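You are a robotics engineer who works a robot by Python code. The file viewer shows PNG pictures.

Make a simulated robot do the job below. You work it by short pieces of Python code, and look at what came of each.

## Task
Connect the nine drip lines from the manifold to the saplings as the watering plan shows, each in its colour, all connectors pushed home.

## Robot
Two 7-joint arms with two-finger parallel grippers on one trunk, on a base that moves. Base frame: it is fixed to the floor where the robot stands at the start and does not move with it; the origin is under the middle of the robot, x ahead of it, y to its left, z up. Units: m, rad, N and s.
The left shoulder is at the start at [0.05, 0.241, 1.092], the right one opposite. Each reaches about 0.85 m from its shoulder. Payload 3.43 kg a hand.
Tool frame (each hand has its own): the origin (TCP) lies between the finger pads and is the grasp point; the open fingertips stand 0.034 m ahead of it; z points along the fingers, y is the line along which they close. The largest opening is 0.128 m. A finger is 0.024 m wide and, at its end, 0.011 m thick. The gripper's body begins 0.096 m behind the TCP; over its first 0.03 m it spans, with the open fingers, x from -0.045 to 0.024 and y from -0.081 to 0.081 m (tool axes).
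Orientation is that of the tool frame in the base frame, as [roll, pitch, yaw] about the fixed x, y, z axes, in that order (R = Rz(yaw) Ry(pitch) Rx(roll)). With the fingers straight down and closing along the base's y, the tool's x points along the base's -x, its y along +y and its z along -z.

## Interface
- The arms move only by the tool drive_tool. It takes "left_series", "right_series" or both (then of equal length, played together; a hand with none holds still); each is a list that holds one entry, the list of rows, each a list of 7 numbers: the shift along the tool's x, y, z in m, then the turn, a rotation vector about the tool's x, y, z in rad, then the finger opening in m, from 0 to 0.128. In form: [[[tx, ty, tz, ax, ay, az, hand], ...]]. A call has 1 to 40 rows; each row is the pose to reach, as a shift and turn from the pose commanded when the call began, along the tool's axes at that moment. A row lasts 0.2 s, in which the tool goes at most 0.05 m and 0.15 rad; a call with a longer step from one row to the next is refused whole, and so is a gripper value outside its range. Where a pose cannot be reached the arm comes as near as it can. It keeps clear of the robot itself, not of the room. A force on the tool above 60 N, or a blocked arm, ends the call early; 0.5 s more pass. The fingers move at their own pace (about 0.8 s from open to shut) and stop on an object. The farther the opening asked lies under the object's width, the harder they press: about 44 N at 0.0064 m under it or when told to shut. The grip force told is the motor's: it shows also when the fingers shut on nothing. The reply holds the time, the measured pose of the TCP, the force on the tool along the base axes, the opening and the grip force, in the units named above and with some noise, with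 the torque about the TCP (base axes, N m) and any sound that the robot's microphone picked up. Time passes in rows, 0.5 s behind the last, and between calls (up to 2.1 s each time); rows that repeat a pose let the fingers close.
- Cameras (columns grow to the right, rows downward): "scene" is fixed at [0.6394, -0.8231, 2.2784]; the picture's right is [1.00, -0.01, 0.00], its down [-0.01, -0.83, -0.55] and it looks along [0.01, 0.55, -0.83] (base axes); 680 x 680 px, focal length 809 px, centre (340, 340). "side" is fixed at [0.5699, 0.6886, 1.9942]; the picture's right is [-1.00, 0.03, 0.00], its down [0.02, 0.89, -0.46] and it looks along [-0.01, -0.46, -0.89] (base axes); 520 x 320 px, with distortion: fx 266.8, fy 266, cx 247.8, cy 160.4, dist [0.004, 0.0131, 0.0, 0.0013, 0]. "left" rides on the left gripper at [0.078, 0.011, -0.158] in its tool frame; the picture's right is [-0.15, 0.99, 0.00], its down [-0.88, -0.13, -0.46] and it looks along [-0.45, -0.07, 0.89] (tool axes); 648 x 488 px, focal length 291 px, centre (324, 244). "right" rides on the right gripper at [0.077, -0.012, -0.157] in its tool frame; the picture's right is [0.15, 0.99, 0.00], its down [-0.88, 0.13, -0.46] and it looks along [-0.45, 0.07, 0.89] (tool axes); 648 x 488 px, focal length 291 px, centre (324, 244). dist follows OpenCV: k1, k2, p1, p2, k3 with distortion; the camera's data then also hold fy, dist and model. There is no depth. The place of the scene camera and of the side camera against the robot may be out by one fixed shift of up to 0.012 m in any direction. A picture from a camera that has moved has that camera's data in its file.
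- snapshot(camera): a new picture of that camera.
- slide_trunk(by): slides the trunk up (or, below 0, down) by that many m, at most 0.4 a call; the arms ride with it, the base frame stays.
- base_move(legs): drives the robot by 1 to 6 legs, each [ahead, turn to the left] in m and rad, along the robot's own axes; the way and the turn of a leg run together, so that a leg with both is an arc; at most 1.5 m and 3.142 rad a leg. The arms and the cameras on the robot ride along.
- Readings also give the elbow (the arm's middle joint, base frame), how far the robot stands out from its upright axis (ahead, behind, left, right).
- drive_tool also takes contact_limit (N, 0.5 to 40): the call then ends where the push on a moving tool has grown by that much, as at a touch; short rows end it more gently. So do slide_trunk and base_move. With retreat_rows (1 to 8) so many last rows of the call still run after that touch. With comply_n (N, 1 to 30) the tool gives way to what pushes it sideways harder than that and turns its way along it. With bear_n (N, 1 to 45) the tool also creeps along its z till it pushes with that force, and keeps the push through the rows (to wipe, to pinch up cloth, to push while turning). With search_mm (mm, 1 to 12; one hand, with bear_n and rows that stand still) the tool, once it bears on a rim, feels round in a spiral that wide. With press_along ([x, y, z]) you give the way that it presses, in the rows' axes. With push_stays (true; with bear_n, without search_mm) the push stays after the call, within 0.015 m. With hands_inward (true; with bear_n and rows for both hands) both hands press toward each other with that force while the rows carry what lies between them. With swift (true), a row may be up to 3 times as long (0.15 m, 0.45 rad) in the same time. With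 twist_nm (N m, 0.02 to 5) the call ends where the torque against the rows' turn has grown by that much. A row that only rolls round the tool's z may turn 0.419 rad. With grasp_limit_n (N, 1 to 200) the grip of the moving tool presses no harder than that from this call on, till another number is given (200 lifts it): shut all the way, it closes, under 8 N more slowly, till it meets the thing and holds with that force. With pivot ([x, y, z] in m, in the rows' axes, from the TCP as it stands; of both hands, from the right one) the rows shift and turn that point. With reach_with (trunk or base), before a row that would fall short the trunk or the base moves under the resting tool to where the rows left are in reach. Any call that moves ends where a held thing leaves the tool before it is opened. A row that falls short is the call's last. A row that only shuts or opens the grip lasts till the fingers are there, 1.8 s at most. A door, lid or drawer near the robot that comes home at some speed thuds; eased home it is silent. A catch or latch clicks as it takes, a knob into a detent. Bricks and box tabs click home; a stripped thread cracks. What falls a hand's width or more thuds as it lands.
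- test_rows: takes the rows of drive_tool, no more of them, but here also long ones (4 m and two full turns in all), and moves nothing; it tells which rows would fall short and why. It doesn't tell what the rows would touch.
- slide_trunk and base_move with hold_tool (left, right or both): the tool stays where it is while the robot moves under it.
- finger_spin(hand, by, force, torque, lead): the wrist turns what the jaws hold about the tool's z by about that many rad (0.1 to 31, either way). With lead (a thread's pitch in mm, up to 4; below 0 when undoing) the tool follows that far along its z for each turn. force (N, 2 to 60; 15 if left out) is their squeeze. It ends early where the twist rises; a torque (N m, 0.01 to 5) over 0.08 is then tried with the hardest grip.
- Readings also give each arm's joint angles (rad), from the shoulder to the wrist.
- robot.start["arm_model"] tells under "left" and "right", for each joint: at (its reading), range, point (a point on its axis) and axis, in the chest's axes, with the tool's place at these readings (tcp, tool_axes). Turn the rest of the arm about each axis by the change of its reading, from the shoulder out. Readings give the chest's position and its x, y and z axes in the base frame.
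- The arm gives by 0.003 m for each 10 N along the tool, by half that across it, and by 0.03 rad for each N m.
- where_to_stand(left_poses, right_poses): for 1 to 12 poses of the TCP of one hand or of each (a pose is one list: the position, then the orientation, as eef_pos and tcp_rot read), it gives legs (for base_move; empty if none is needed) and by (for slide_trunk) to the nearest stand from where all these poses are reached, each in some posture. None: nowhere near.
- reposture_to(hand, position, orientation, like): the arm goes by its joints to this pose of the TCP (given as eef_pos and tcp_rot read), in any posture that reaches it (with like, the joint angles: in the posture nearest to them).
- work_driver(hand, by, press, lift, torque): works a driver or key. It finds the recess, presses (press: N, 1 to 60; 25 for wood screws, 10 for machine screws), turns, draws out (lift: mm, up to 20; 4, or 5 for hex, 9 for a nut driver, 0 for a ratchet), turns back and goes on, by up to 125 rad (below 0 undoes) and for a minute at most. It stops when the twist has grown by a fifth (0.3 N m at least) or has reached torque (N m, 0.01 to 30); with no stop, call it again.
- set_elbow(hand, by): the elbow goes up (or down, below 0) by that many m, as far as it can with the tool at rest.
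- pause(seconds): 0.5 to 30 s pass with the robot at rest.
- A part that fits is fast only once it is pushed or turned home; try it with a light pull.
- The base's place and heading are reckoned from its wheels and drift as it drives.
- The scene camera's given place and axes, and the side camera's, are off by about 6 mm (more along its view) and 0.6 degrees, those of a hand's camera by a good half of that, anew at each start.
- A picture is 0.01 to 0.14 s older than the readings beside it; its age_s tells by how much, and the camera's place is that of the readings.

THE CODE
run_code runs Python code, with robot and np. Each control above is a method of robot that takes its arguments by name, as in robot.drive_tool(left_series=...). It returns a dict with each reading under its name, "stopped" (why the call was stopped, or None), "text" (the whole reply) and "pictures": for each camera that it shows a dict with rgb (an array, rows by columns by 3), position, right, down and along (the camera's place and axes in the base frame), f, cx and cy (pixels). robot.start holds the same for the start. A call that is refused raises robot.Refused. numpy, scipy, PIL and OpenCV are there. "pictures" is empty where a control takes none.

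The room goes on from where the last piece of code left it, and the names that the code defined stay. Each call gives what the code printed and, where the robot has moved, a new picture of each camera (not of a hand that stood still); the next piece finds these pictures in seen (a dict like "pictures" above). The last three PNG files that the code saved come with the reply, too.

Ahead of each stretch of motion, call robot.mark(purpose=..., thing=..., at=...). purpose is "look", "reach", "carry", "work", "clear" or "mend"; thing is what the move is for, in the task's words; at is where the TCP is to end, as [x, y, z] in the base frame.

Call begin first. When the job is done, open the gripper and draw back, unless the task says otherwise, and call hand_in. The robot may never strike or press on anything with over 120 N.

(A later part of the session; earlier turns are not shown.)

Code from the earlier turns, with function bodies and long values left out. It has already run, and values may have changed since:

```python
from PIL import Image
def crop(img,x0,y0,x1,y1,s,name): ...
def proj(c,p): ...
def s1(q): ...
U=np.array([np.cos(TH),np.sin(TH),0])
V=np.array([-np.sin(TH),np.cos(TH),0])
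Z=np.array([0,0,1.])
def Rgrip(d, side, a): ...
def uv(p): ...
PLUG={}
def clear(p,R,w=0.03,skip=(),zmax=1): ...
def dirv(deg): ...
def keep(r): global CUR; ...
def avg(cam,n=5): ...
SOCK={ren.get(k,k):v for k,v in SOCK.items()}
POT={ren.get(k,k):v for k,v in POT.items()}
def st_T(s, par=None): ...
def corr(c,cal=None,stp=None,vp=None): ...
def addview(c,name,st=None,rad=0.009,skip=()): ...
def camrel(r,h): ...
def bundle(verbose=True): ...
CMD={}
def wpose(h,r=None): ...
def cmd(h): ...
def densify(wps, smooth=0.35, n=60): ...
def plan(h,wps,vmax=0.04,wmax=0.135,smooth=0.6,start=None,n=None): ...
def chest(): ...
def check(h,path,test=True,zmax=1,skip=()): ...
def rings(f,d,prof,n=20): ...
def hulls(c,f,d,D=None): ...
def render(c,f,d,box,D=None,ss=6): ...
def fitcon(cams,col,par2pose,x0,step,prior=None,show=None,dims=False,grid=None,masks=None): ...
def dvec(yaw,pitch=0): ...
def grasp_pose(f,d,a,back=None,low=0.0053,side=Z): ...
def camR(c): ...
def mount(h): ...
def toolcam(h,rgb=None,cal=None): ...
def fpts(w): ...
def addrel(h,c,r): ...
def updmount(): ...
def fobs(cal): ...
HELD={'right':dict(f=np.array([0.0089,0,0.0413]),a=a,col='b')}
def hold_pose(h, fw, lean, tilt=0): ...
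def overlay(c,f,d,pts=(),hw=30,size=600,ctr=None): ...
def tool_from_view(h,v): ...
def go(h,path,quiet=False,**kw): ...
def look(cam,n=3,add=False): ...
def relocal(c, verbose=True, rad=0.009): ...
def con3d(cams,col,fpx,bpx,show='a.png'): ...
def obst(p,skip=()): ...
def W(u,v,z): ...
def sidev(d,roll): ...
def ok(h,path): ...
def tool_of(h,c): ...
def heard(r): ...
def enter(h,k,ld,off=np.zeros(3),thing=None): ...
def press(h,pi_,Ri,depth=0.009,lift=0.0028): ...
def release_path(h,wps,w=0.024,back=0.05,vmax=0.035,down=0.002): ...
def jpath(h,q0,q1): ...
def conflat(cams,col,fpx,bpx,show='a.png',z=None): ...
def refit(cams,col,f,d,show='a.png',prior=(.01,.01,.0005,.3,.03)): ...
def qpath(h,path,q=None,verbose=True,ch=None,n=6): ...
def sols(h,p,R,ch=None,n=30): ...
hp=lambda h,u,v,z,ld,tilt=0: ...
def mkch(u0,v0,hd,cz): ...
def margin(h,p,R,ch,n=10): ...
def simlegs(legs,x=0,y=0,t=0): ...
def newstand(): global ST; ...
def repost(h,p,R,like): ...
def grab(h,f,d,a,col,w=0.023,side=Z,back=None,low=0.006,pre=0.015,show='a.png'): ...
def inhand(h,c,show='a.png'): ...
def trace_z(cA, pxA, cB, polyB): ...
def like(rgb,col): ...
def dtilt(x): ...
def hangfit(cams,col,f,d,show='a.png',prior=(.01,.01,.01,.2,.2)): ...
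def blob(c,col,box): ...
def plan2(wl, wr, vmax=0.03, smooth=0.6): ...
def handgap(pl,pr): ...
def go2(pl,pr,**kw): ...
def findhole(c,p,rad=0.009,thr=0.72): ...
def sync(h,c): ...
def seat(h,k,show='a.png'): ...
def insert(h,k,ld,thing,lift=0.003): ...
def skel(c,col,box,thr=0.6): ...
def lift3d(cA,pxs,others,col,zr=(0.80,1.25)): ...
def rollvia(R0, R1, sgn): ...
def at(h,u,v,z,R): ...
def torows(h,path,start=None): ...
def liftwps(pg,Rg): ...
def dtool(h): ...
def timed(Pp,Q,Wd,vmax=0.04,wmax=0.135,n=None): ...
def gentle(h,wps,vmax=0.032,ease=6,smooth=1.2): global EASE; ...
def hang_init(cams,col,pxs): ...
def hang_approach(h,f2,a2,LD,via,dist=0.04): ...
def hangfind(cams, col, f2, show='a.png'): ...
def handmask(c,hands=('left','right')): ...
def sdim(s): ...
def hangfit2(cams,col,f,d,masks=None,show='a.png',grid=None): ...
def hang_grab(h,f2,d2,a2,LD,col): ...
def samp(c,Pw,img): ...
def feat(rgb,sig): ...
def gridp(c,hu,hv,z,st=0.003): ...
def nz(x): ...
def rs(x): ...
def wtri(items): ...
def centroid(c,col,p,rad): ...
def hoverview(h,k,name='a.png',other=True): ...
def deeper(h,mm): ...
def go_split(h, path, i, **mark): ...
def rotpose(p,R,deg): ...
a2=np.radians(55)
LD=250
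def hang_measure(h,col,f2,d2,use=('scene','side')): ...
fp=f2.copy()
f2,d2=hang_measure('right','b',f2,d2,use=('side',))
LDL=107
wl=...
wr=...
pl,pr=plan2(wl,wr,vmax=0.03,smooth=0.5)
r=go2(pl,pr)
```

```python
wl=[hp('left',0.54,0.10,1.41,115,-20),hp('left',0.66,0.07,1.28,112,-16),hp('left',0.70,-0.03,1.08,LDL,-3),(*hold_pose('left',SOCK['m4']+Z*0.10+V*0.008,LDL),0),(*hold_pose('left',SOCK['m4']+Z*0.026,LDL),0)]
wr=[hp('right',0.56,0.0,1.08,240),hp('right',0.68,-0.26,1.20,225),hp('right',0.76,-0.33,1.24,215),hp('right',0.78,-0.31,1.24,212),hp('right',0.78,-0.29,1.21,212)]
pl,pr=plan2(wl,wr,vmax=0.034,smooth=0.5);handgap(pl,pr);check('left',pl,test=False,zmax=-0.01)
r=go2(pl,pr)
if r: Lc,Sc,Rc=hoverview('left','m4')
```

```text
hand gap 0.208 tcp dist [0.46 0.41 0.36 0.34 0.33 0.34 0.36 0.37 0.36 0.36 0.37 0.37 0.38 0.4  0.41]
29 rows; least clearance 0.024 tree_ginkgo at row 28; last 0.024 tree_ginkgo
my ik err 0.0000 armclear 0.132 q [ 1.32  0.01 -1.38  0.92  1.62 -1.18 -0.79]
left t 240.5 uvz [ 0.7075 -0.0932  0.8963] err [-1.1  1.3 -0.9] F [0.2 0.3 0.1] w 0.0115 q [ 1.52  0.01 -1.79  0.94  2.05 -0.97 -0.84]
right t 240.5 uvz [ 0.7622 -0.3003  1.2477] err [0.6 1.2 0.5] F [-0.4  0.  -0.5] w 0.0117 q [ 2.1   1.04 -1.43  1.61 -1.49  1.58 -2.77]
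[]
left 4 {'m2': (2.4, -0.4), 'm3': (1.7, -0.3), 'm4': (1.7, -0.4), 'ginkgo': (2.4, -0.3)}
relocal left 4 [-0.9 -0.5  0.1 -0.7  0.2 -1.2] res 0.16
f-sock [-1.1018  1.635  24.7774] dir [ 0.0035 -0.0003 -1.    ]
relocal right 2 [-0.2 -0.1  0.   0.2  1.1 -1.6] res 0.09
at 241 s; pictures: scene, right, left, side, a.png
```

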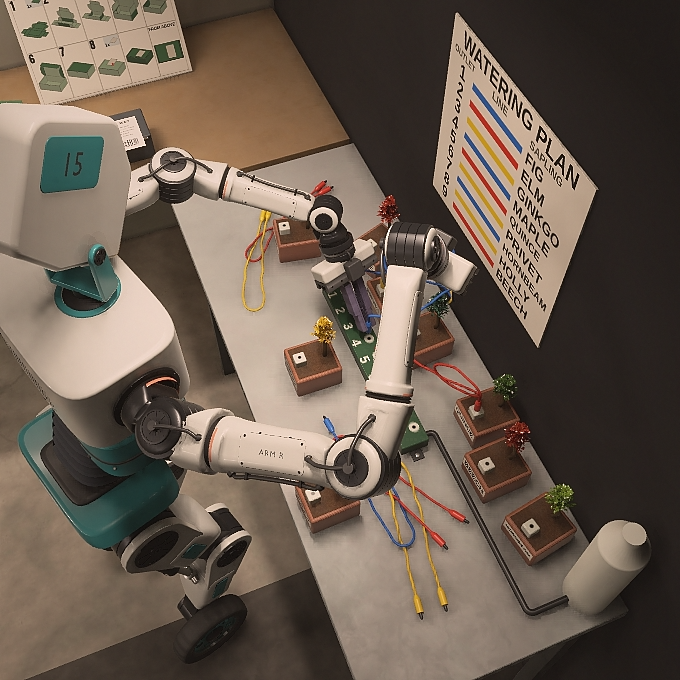

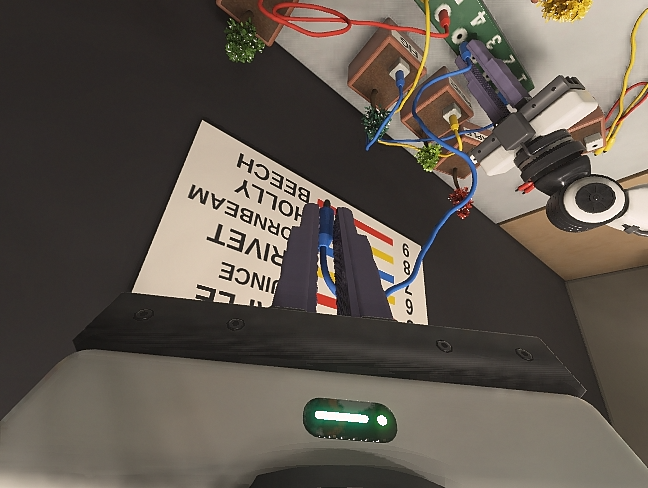

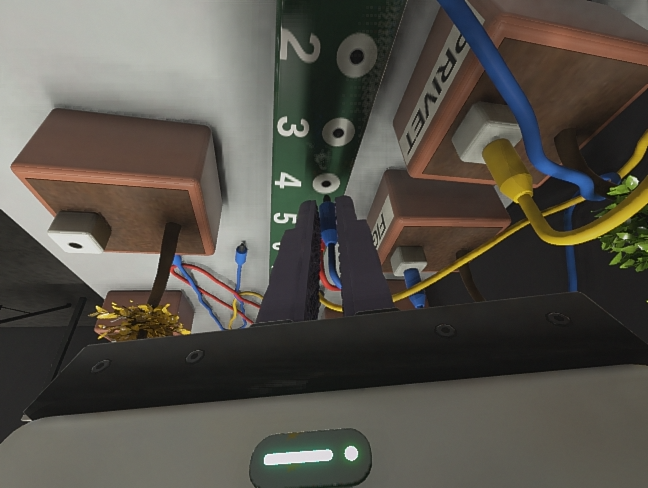

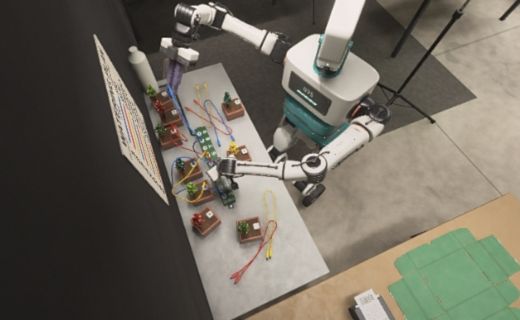

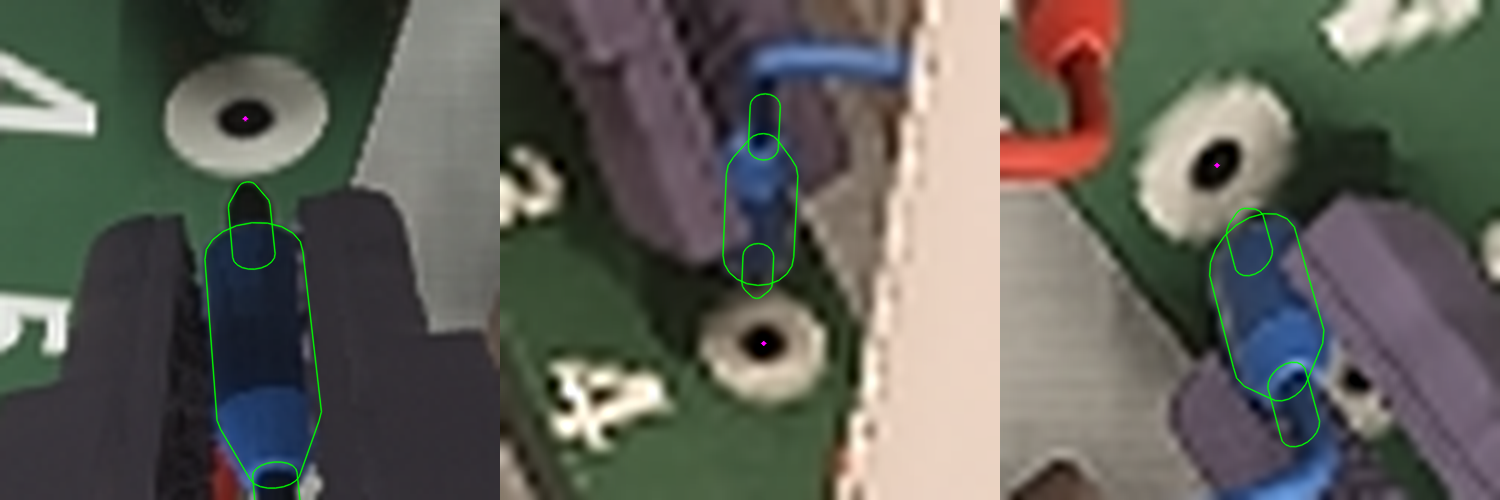

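```python
insert('left','m4',LDL,'blue drip line connector into outlet 4',lift=0.004)
```

```text
left t 242.5 uvz [ 0.7084 -0.0941  0.8769] err [-0.2  0.3  0.7] 0.005 F [-0.6 -3.   2.1] w 0.0115 gf 44.2 q [ 1.47 -0.02 -1.78  0.87  2.04 -0.98 -0.89] cz 1.1838 []
left t 245.1 uvz [ 0.7093 -0.095   0.8724] err [ 0.7 -0.6 -2.8] 0.011 F [ 1.5 -3.3 -6.1] w 0.0115 gf 44.2 q [ 1.46 -0.02 -1.78  0.86  2.02 -0.98 -0.88] cz 1.1835 ['heard: snap']
seated
at 245 s; pictures: scene, left, side
```

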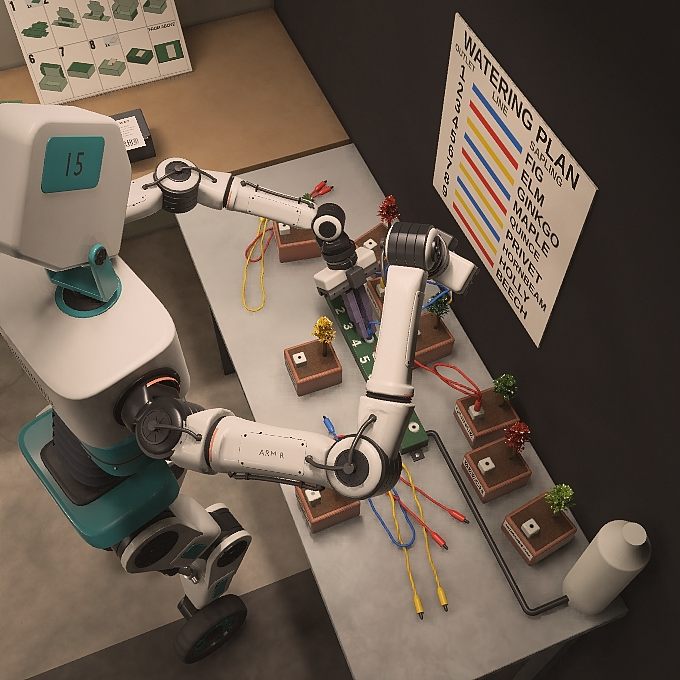

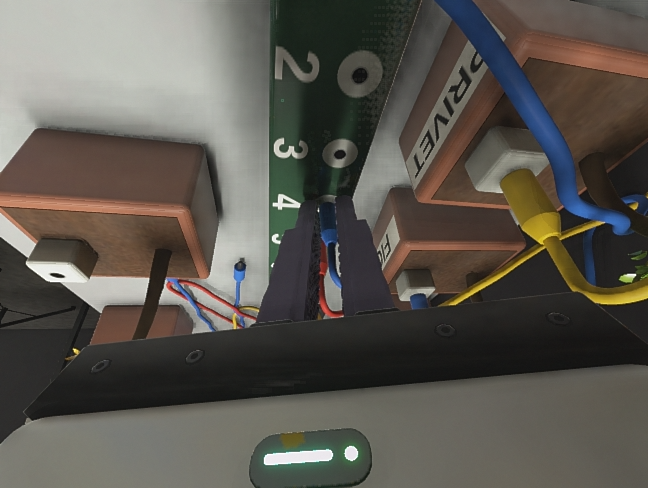

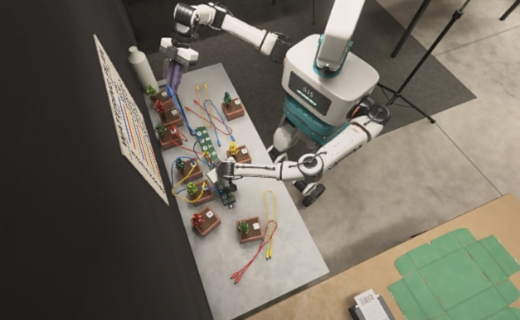

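```python
p,R=cmd('left')
Rl=Rgrip(-Z,dirv(95),np.radians(78));pl_=W(0.60,0.34,1.08)
path=release_path('left',[(p-R[:,2]*0.12+Z*0.04,R,0.03),(pl_,Rl,0.03)],back=0.04,down=0.004)
robot.mark(purpose='clear',thing='blue drip line connector in outlet 4',at=pl_.tolist())
check('left',path[3:],test=False,skip=('plug_m4',))
if ok('left',path): r=go('left',path)
Rc=relocal(look('right',2));sync('right',Rc);LDR=197;s=SOCK['maple']
wps=[hp('right',0.81,-0.12,1.20,205,-8),hp('right',0.825,0.02,1.13,200,-8),(*hold_pose('right',s+Z*0.10-U*0.008-V*0.01,LDR),0),(*hold_pose('right',s+Z*0.026,LDR),0)]
path=plan('right',wps,vmax=0.028,smooth=0.5);check('right',path,test=False)
robot.mark(purpose='carry',thing='blue drip line to the maple',at=hold_pose('right',s,LDR)[0].tolist())
if ok('right',path):
    r=go('right',path);Rc,Sc,Lc=hoverview('right','maple')
```

```text
16 rows; least clearance 0.041 pot_privet at row 0; last 0.143 tree_elm
my ik err 0.0000 armclear 0.158 q [ 1.79  0.61 -1.55  0.75  1.8  -1.82 -1.62]
left t 249.3 uvz [0.6029 0.3413 1.0805] err [2.9 1.3 0.5] 0.007 F [ 0.5 -0.3  0.7] w 0.0296 gf 0.1 q [ 1.87  0.58 -1.78  0.71  1.98 -1.75 -1.66] cz 1.186 []
relocal right 4 [-0.2 -0.2 -0.  -0.5  0.9 -0.3] res 0.08
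22 rows; least clearance 0.026 tree_maple at row 20; last 0.028 tree_maple
my ik err 0.0000 armclear 0.112 q [ 1.59 -0.08 -1.82  0.9  -1.97  1.1  -1.95]
right t 254.1 uvz [0.7872 0.0837 0.9426] err [ 4.7 -1.9 -1.3] 0.003 F [ 0.2 -0.4 -0.4] w 0.0117 gf 43.6 q [ 1.56 -0.08 -1.76  0.88 -2.02  1.12 -1.98] cz 1.1836 []
right 1 {'maple': (0.6, 0.2)}
relocal right 1 [ 0.2 -0.3 -0.1 -0.3 -0.2 -0.4] res 0.02
f-sock [ 3.0961 -2.1453 25.2441] dir [ 0.0021 -0.0017 -1.    ]
relocal left 1 [-0.2 -0.8  0.4 -2.4 -0.4 -1.8] res 0.1
at 254 s; pictures: scene, right, left, side, a.png
```

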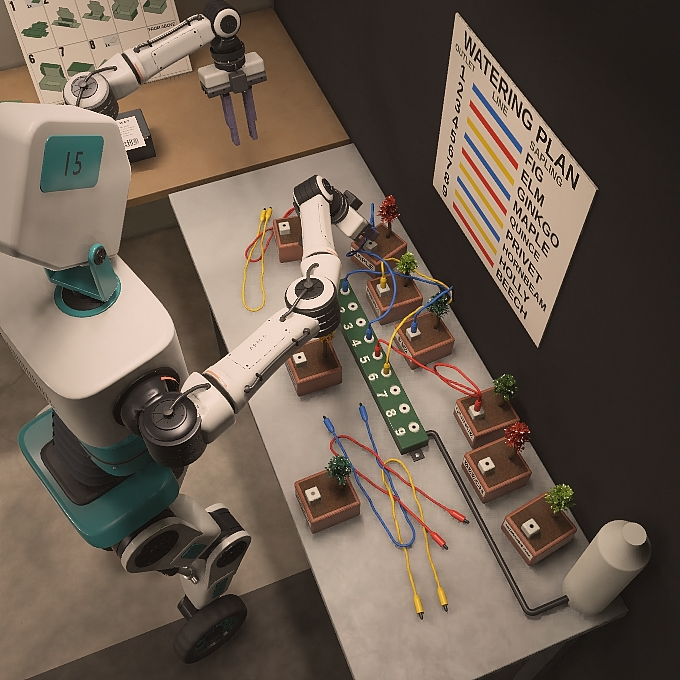

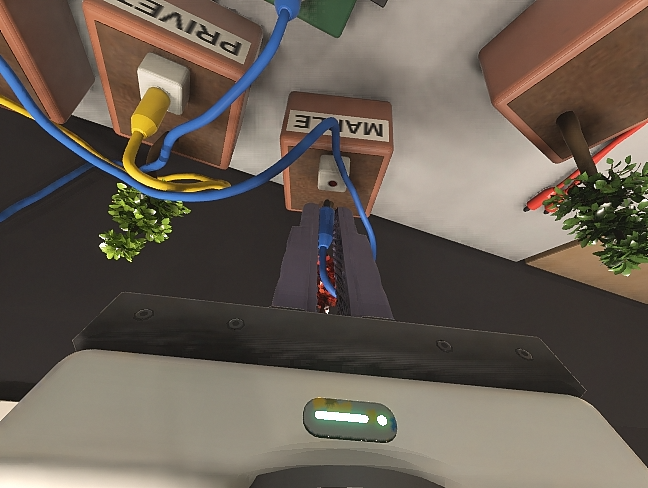

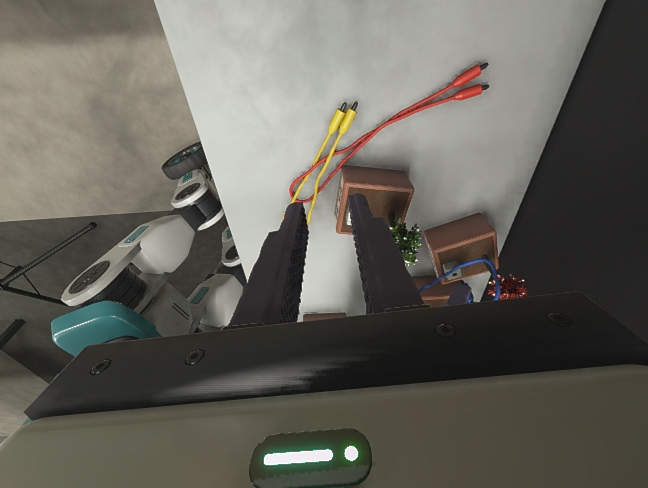

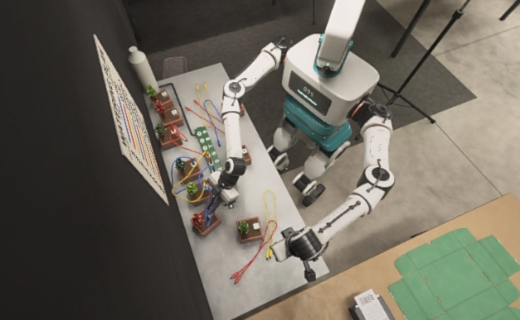

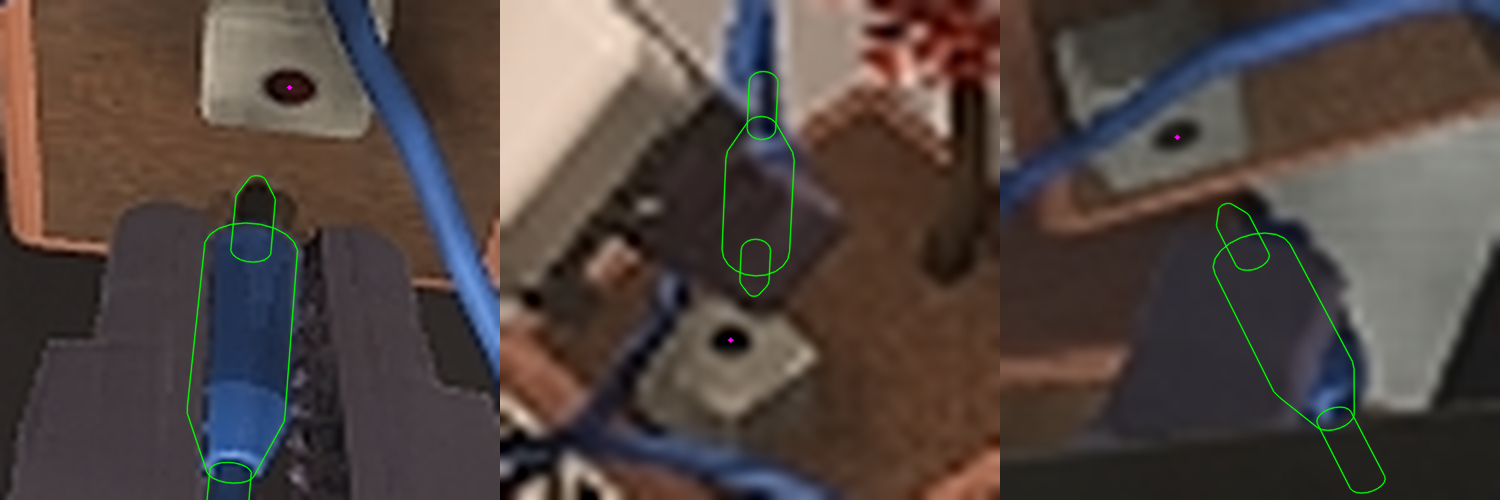

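```python
deeper('right',2.0)
insert('right','maple',LDR,'blue drip line connector into the maple',lift=0.0035)
```

```text
right t 256.6 uvz [0.7802 0.0863 0.9259] err [-0.8  1.1  1.9] 0.013 F [-1.2 -1.9 -0.1] w 0.0117 gf 43.7 q [ 1.54 -0.09 -1.78  0.88 -2.04  1.11 -1.95] cz 1.1836 ["stopped in row 7 (right hand): the force on the tool changed by as much as was asked; the commanded pose now lies on the row's line, as far along as t"]
NOT IN
f-sock [-1.6626 -0.9211  7.2712]
at 257 s; pictures: scene, right, side, a.png
```

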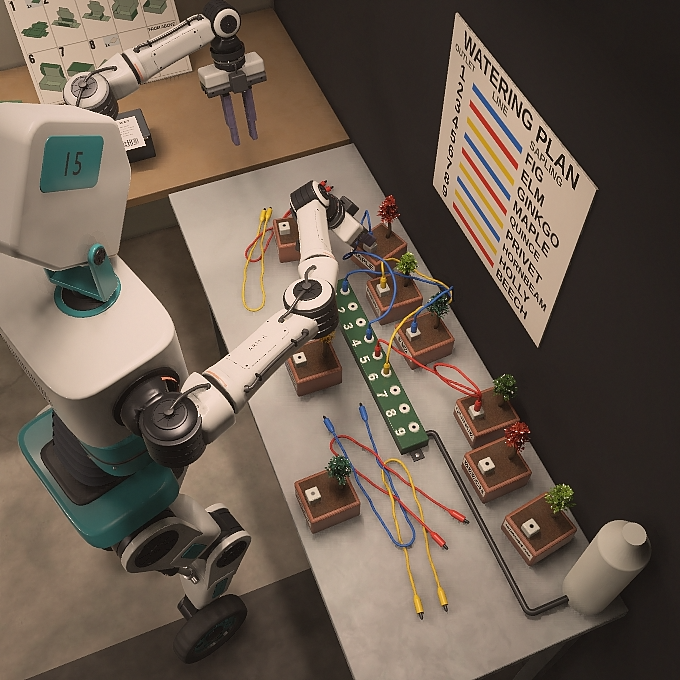

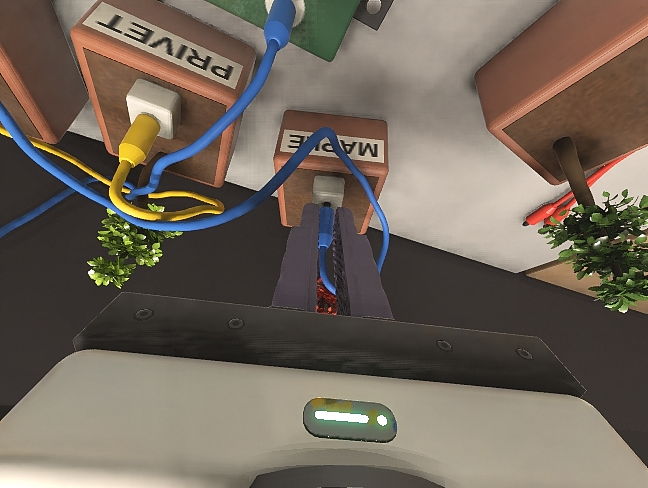

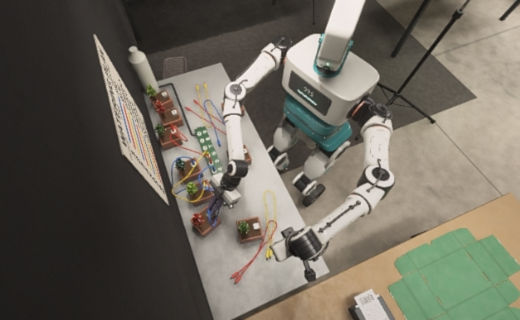

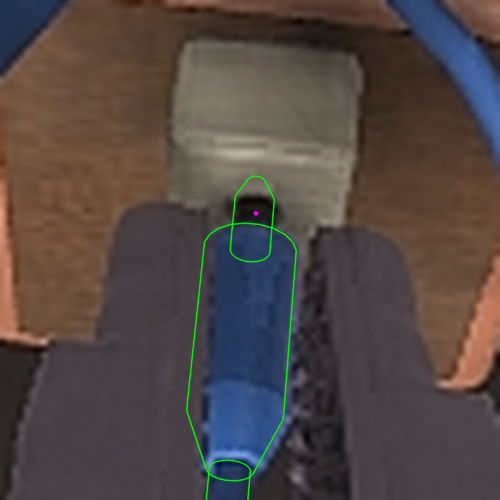

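```python
def finish(h,k,ld,off,lift=0.0035):
    c=relocal(look(h,2),verbose=False);sync(h,c);F=np.array(CUR[h+'_contact_force']);p,R=CMD[h];CMD[h]=(p-F*0.0005,R)
    pi_,Ri=hold_pose(h,SOCK[k]+off,ld);p0=CMD[h][0];h0=(p0-pi_)[2]
    zs=[z for z in(0.010,0.008,0.006,0.004) if z<h0-0.001]+list(np.arange(0.002,-0.0091,-0.0025))+[-0.009,-0.009,-0.004,0.0,lift,lift,lift]
    r=go(h,[(pi_+Z*z,Ri,0) for z in zs],contact_limit=28)
    good=any('snap' in x for x in heard(r)) and r[h+'_contact_force'][2]<-1.0 and not r['stopped']
    if good: PLUG[k]=HELD[h]['col']
    seat(h,k);print('seated' if good else 'CHECK');return good
finish('right','maple',LDR,W(-0.002,-0.0014,0))
```

```text
right t 259.5 uvz [0.7793 0.0849 0.919 ] err [ 0.3  1.2 -3.5] 0.009 F [ 0.8 -1.2 -4.9] w 0.0117 gf 43.5 q [ 1.53 -0.07 -1.78  0.9  -2.05  1.09 -1.94] cz 1.1835 ['heard: snap']
f-sock [-1.7095 -1.3593  0.6494]
seated
at 260 s; pictures: scene, right, side, a.png
```

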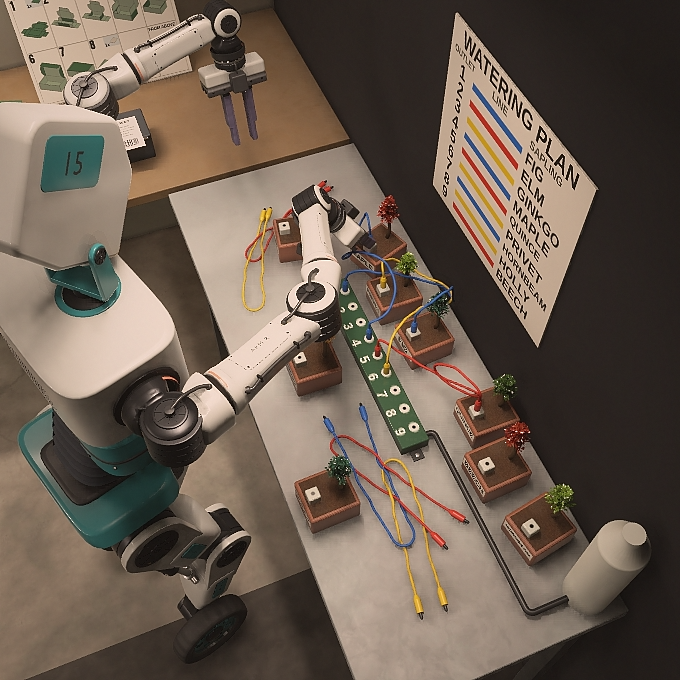

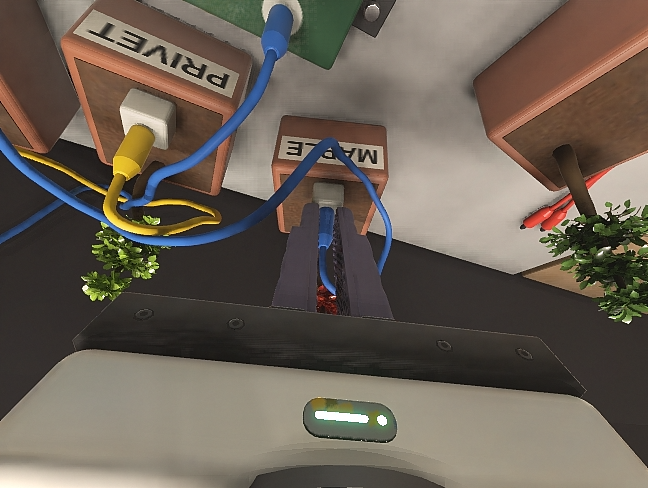

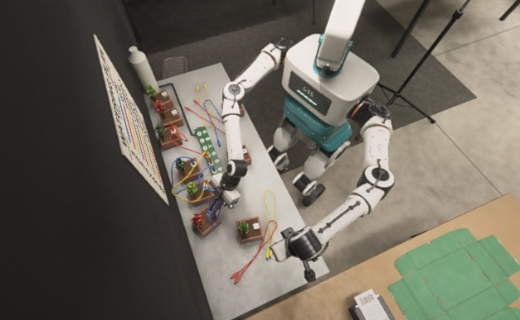

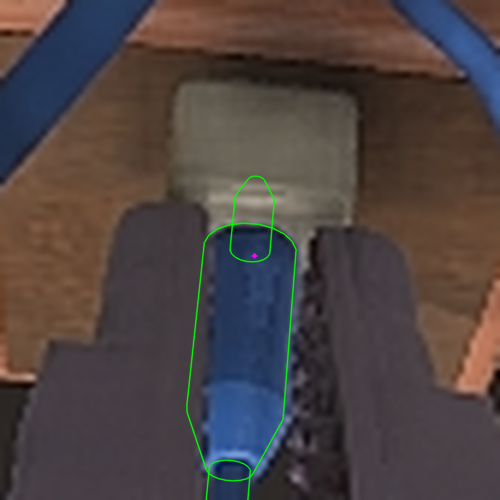

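```python
print({k:np.round(uv(v),3) for k,v in SOCK.items()})
print(POT)
```

```text
{'m1': array([0.715, 0.023, 0.831]), 'm2': array([ 0.715, -0.023,  0.831]), 'm3': array([ 0.715, -0.069,  0.831]), 'm4': array([ 0.715, -0.115,  0.831]), 'm5': array([ 0.715, -0.161,  0.831]), 'm6': array([ 0.715, -0.207,  0.831]), 'm7': array([ 0.715, -0.253,  0.831]), 'm8': array([ 0.715, -0.299,  0.831]), 'm9': array([ 0.715, -0.345,  0.831]), 'elm': array([0.641, 0.214, 0.881]), 'ginkgo': array([ 0.551, -0.136,  0.881]), 'maple': array([0.803, 0.092, 0.881]), 'privet': array([ 0.782, -0.032,  0.881]), 'fig': array([ 0.794, -0.162,  0.881]), 'quince': array([ 0.832, -0.375,  0.881]), 'beech': array([ 0.796, -0.488,  0.881]), 'hornbeam': array([ 0.813, -0.626,  0.881]), 'holly': array([ 0.472, -0.423,  0.881])}
{'elm': {'c': array([0.5509, 0.4297, 0.864 ]), 'yaw': np.float64(0.17867978161046677), 'tree': array([0.5765, 0.4415, 0.86  ]), 'top': np.float64(0.9695864652284474)}, 'maple': {'c': array([0.7408, 0.3885, 0.864 ]), 'yaw': np.float64(0.6913598724815622), 'tree': array([0.7625, 0.4099, 0.86  ]), 'top': np.float64(0.9984735686211372)}, 'privet': {'c': array([0.7693, 0.2564, 0.864 ]), 'yaw': np.float64(0.3306670955071015), 'tree': array([0.7964, 0.2692, 0.86  ]), 'top': np.float64(0.976109952690907)}, 'fig': {'c': array([0.8276, 0.142 , 0.864 ]), 'yaw': np.float64(0.38475226639346927), 'tree': array([0.854 , 0.1548, 0.86  ]), 'top': np.float64(0.9874749442085569)}, 'ginkgo': {'c': array([0.5894, 0.0768, 0.864 ]), 'yaw': np.float64(0.31952585300942216), 'tree': array([0.615 , 0.0884, 0.86  ]), 'top': np.float64(0.9983306458577998)}, 'quince': {'c': array([ 0.9399, -0.0455,  0.864 ]), 'yaw': np.float64(0.36676672622822903), 'tree': array([ 0.9683, -0.0357,  0.86  ]), 'top': np.float64(0.9726316120188738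)}, 'beech': {'c': array([ 0.9466, -0.1653,  0.864 ]), 'yaw': np.float64(0.397373911805222), 'tree': array([ 0.9748, -0.1514,  0.86  ]), 'top': np.float64(0.998704971572522)}, 'hornbeam': {'c': array([ 1.0106, -0.2836,  0.864 ]), 'yaw': np.float64(0.5188854514809556), 'tree': array([ 1.0396, -0.2704,  0.86  ]), 'top': np.float64(0.9858941586457681)}, 'holly': {'c': array([ 0.6179, -0.2199,  0.864 ]), 'yaw': np.float64(0.38067370197089095), 'tree': array([ 0.6442, -0.2089,  0.86  ]), 'top': np.float64(0.9989799735006724)}}
at 260 s; pictures: none, as the robot has not moved
```

```python
Sc=corr(look('scene',5));Sd=corr(look('side',5));L=relocal(look('left',3));Rr=relocal(look('right',3))
crop(Sc['rgb'],200,120,680,480,2.6,'a.png');crop(L['rgb'],0,0,648,488,2,'b.png');crop(Rr['rgb'],0,0,648,488,2,'c.png')
```

```text
at 260 s; pictures: a.png, b.png, c.png
```

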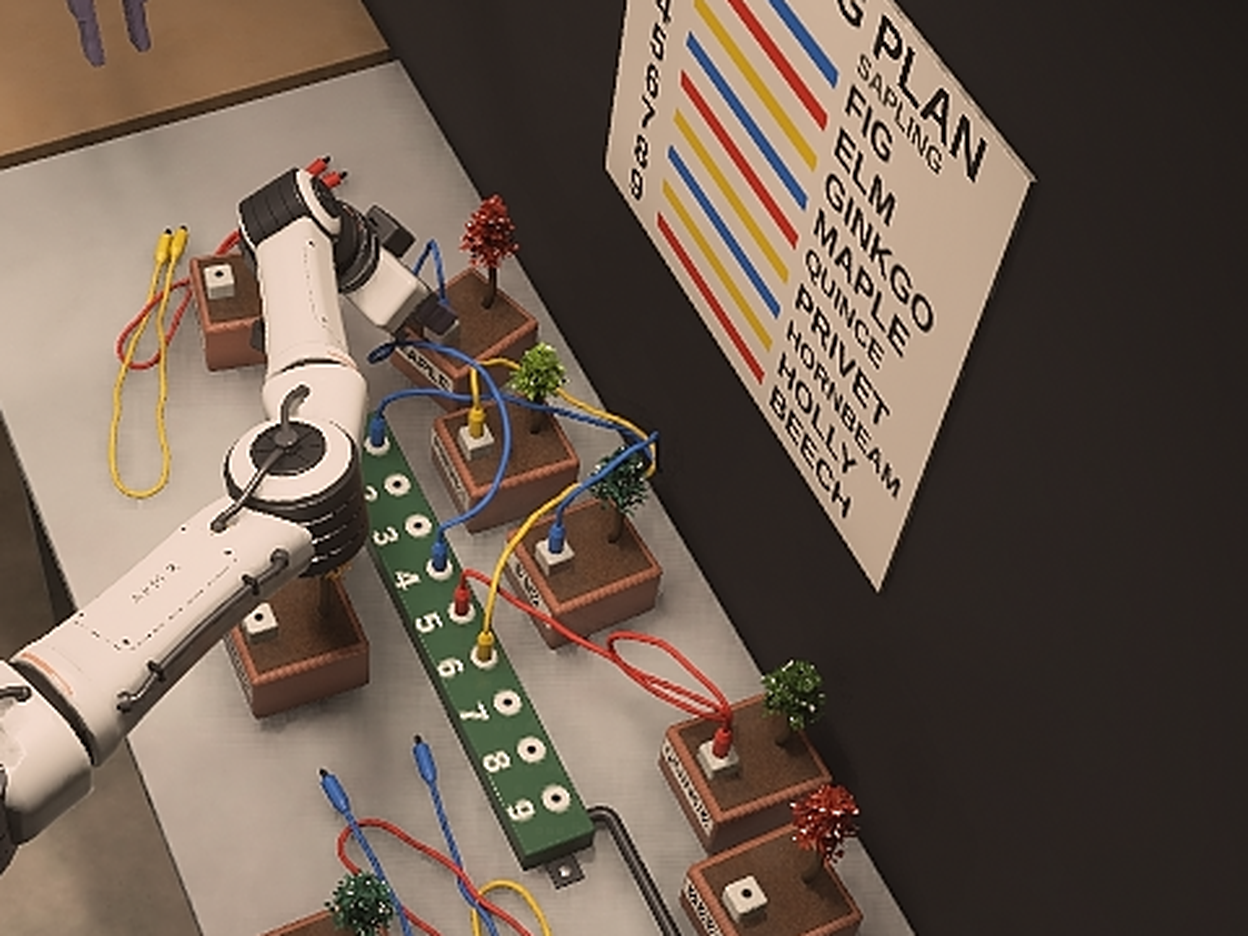

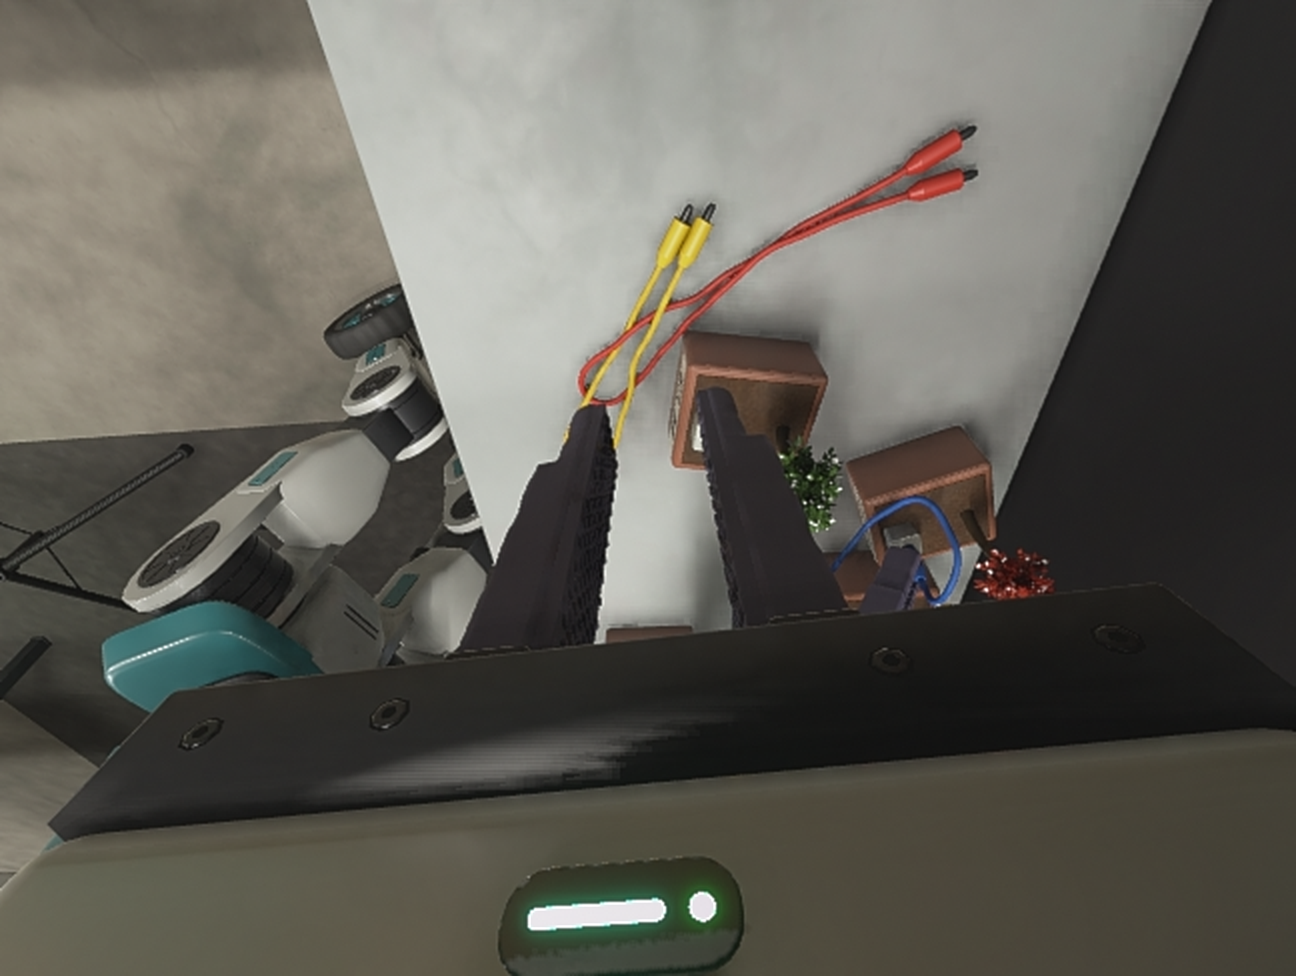

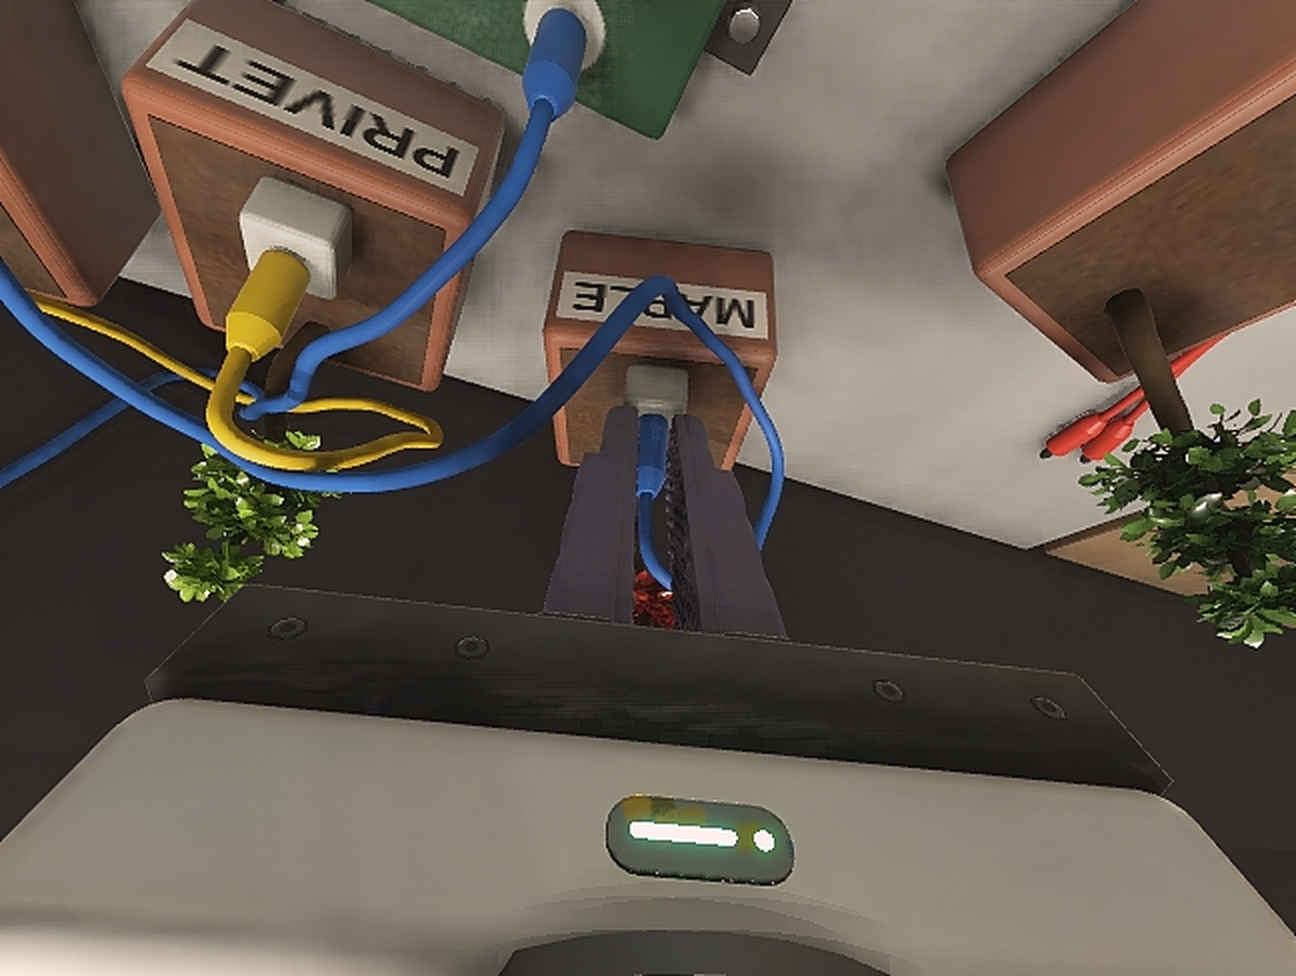

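```python
ch=chest()
sv={h:dict(HELD[h]) for h in HELD}
for a_ in (55,63):
  print('a',a_)
  for h in('left','right'): HELD[h]=dict(f=np.array([0.0025,0,0.045]),a=np.radians(a_),col='y')
  for k in('m3','m2','ginkgo','elm'):
    s=k+': '
    for ld in range(100,281,10):
        p,R=hold_pose('right',SOCK[k],ld);c_,o_=clear(p,R,0.024,zmax=0.02)
        if c_>0.002:
            s+='\n   %d cl %.3f %s L %s R %s'%(ld,c_,o_,margin('left',*hold_pose('left',SOCK[k],ld),ch),margin('right',p,R,ch))
    print(s)
HELD.update(sv)
```

```text
a 55
m3: 
   100 cl 0.017 manifold L 0.48- R far0.63
   110 cl 0.017 manifold L 0.58- R far0.61
   120 cl 0.017 manifold L 0.64- R 0.21-
   130 cl 0.017 manifold L 0.67- R 0.29+
   140 cl 0.017 manifold L 0.68- R 0.37+
   150 cl 0.003 tree_ginkgo L 0.66- R 0.44+
m2: 
   140 cl 0.003 plug_m1 L 0.78- R 0.22-
   150 cl 0.007 plug_m1 L 0.77- R 0.31-
   160 cl 0.011 plug_m1 L 0.74- R 0.41-
   170 cl 0.014 plug_m1 L 0.69- R 0.48-
   180 cl 0.003 tree_ginkgo L 0.62- R 0.56+
   280 cl 0.015 tree_ginkgo L far0.68 R 0.93-
ginkgo: 
   100 cl 0.016 tree_ginkgo L 0.72- R 0.28+
   110 cl 0.020 cube_ginkgo L 0.61- R 0.30+
   120 cl 0.021 cube_ginkgo L 0.52- R 0.33+
   130 cl 0.021 cube_ginkgo L 0.45+ R 0.35+
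   140 cl 0.021 cube_ginkgo L 0.40+ R 0.36+
   150 cl 0.020 cube_ginkgo L 0.38+ R 0.37+
   160 cl 0.019 cube_ginkgo L 0.38+ R 0.37+
   170 cl 0.019 cube_ginkgo L 0.42+ R 0.27+
   180 cl 0.020 cube_ginkgo L 0.39- R 0.17+
   190 cl 0.019 cube_ginkgo L 0.29- R 0.09+
   200 cl 0.020 cube_ginkgo L 0.20- R 0.03-
   210 cl 0.021 cube_ginkgo L 0.15- R none
   220 cl 0.021 cube_ginkgo L 0.06- R none
   230 cl 0.021 cube_ginkgo L none R none
   240 cl 0.020 cube_ginkgo L none R none
   250 cl 0.018 tree_ginkgo L none R 0.07+
   260 cl 0.014 tree_ginkgo L none R 0.15-
   270 cl 0.009 tree_ginkgo L none R 0.24-
   280 cl 0.004 tree_ginkgo L none R 0.34+
elm: 
   100 cl 0.010 tree_elm L 0.64+ R far0.82
   110 cl 0.013 tree_elm L 0.75+ R far0.80
   120 cl 0.017 tree_elm L 0.90+ R far0.78
   130 cl 0.021 tree_elm L 0.92- R far0.76
   140 cl 0.020 cube_elm L 0.99- R far0.74
   150 cl 0.020 cube_elm L 0.86- R far0.71
   160 cl 0.019 cube_elm L 0.76- R far0.68
   170 cl 0.020 cube_elm L 0.68- R far0.66
   180 cl 0.019 cube_elm L 0.63+ R far0.63
   190 cl 0.020 cube_elm L 0.60+ R none
   200 cl 0.021 cube_elm L 0.61+ R none
   210 cl 0.021 cube_elm L 0.63- R 0.05-
   220 cl 0.018 tree_elm L 0.64+ R 0.14-
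   230 cl 0.014 tree_elm L 0.58+ R 0.22-
   240 cl 0.011 tree_elm L 0.53+ R 0.28-
   250 cl 0.008 tree_elm L 0.49+ R 0.31-
   260 cl 0.005 tree_elm L 0.44+ R 0.32-
   270 cl 0.003 tree_elm L 0.39+ R 0.30-
a 63
m3: 
   100 cl 0.020 manifold L 0.41- R far0.61
   110 cl 0.020 manifold L 0.49- R 0.25-
   120 cl 0.020 manifold L 0.54- R 0.32+
   130 cl 0.020 manifold L 0.57- R 0.39+
   140 cl 0.012 tree_ginkgo L 0.57- R 0.45+
   150 cl 0.004 tree_ginkgo L 0.56- R 0.51+
m2: 
   140 cl 0.003 plug_m1 L 0.68- R 0.30-
   150 cl 0.008 plug_m1 L 0.67- R 0.38-
   160 cl 0.010 plug_m1 L 0.65- R 0.45-
   170 cl 0.013 plug_m1 L 0.61- R 0.53-
   180 cl 0.006 tree_ginkgo L 0.56- R 0.60-
   200 cl 0.006 tree_ginkgo L 0.43- R 0.73-
   250 cl 0.009 tree_ginkgo L none R 0.94-
   270 cl 0.003 tree_ginkgo L far0.64 R 0.91-
   280 cl 0.015 tree_privet L far0.66 R 0.87-
ginkgo: 
   100 cl 0.011 tree_ginkgo L 0.71- R 0.39+
   110 cl 0.015 tree_ginkgo L 0.68- R 0.38+
   120 cl 0.019 tree_ginkgo L 0.61- R 0.40+
   130 cl 0.023 tree_ginkgo L 0.55- R 0.41+
   140 cl 0.023 cube_ginkgo L 0.51+ R 0.42+
   150 cl 0.022 cube_ginkgo L 0.50+ R 0.42+
   160 cl 0.021 cube_ginkgo L 0.50+ R 0.37+
   170 cl 0.021 cube_ginkgo L 0.49- R 0.29+
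   180 cl 0.021 cube_ginkgo L 0.41- R 0.22+
   190 cl 0.021 cube_ginkgo L 0.34- R 0.15+
   200 cl 0.022 cube_ginkgo L 0.27- R 0.11+
   210 cl 0.022 cube_ginkgo L 0.21- R 0.07+
   220 cl 0.023 cube_ginkgo L 0.15- R 0.06+
   230 cl 0.021 tree_ginkgo L 0.09- R 0.07+
   240 cl 0.017 tree_ginkgo L 0.04- R 0.09+
   250 cl 0.014 tree_ginkgo L none R 0.14+
   260 cl 0.009 tree_ginkgo L none R 0.20-
   270 cl 0.005 tree_ginkgo L none R 0.27-
elm: 
   100 cl 0.007 tree_elm L 0.65+ R far0.79
   110 cl 0.010 tree_elm L 0.75+ R far0.78
   120 cl 0.013 tree_elm L 0.85+ R far0.76
   130 cl 0.017 tree_elm L 0.87- R far0.74
   140 cl 0.021 tree_elm L 0.92- R far0.72
   150 cl 0.022 cube_elm L 0.94- R far0.70
   160 cl 0.021 cube_elm L 0.86- R far0.68
   170 cl 0.021 cube_elm L 0.80- R far0.66
   180 cl 0.021 cube_elm L 0.75- R far0.64
   190 cl 0.022 cube_elm L 0.73+ R far0.62
   200 cl 0.022 tree_elm L 0.74+ R none
   210 cl 0.018 tree_elm L 0.73+ R none
   220 cl 0.014 tree_elm L 0.66+ R 0.04-
   230 cl 0.011 tree_elm L 0.60+ R 0.11-
   240 cl 0.008 tree_elm L 0.57+ R 0.15-
   250 cl 0.006 tree_elm L 0.52+ R 0.18-
   260 cl 0.004 tree_elm L 0.48+ R 0.17-
   270 cl 0.003 tree_elm L 0.44+ R 0.14+
at 260 s; pictures: none, as the robot has not moved
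```

```python
p,R=cmd('right')
wps=[(p-R[:,2]*0.09+Z*0.03,R,0.03),(*hp('right',0.70,-0.10,1.10,205)[:2],0.04),(*hp('right',0.64,-0.24,1.11,210)[:2],0.04)]
path=release_path('right',wps,back=0.04,down=0.0035)
check('right',path,test=False,skip=('plug_maple','cube_maple'))
robot.mark(purpose='clear',thing='blue drip line at maple',at=path[-1][0].tolist())
if ok('right',path): go('right',path)
Sc=corr(look('scene',5));L=relocal(look('left',4))
crop(Sc['rgb'],200,150,520,420,3.6,'a.png');crop(L['rgb'],270,40,510,240,5,'b.png')
```

```text
18 rows; least clearance 0.028 pot_maple at row 0; last 0.132 tree_ginkgo
my ik err 0.0000 armclear 0.090 q [ 2.12  1.2  -1.51  2.32 -1.54  1.49 -2.18]
right t 263.7 uvz [ 0.6223 -0.2573  1.1466] err [ 2.5 -5.6 -1.7] 0.013 F [ 0.1 -0.6 -0.1] w 0.0394 gf 0.1 q [ 2.02  1.22 -1.42  2.33 -1.56  1.5  -2.2 ] cz 1.1836 []
at 264 s; pictures: scene, right, side, a.png, b.png
```

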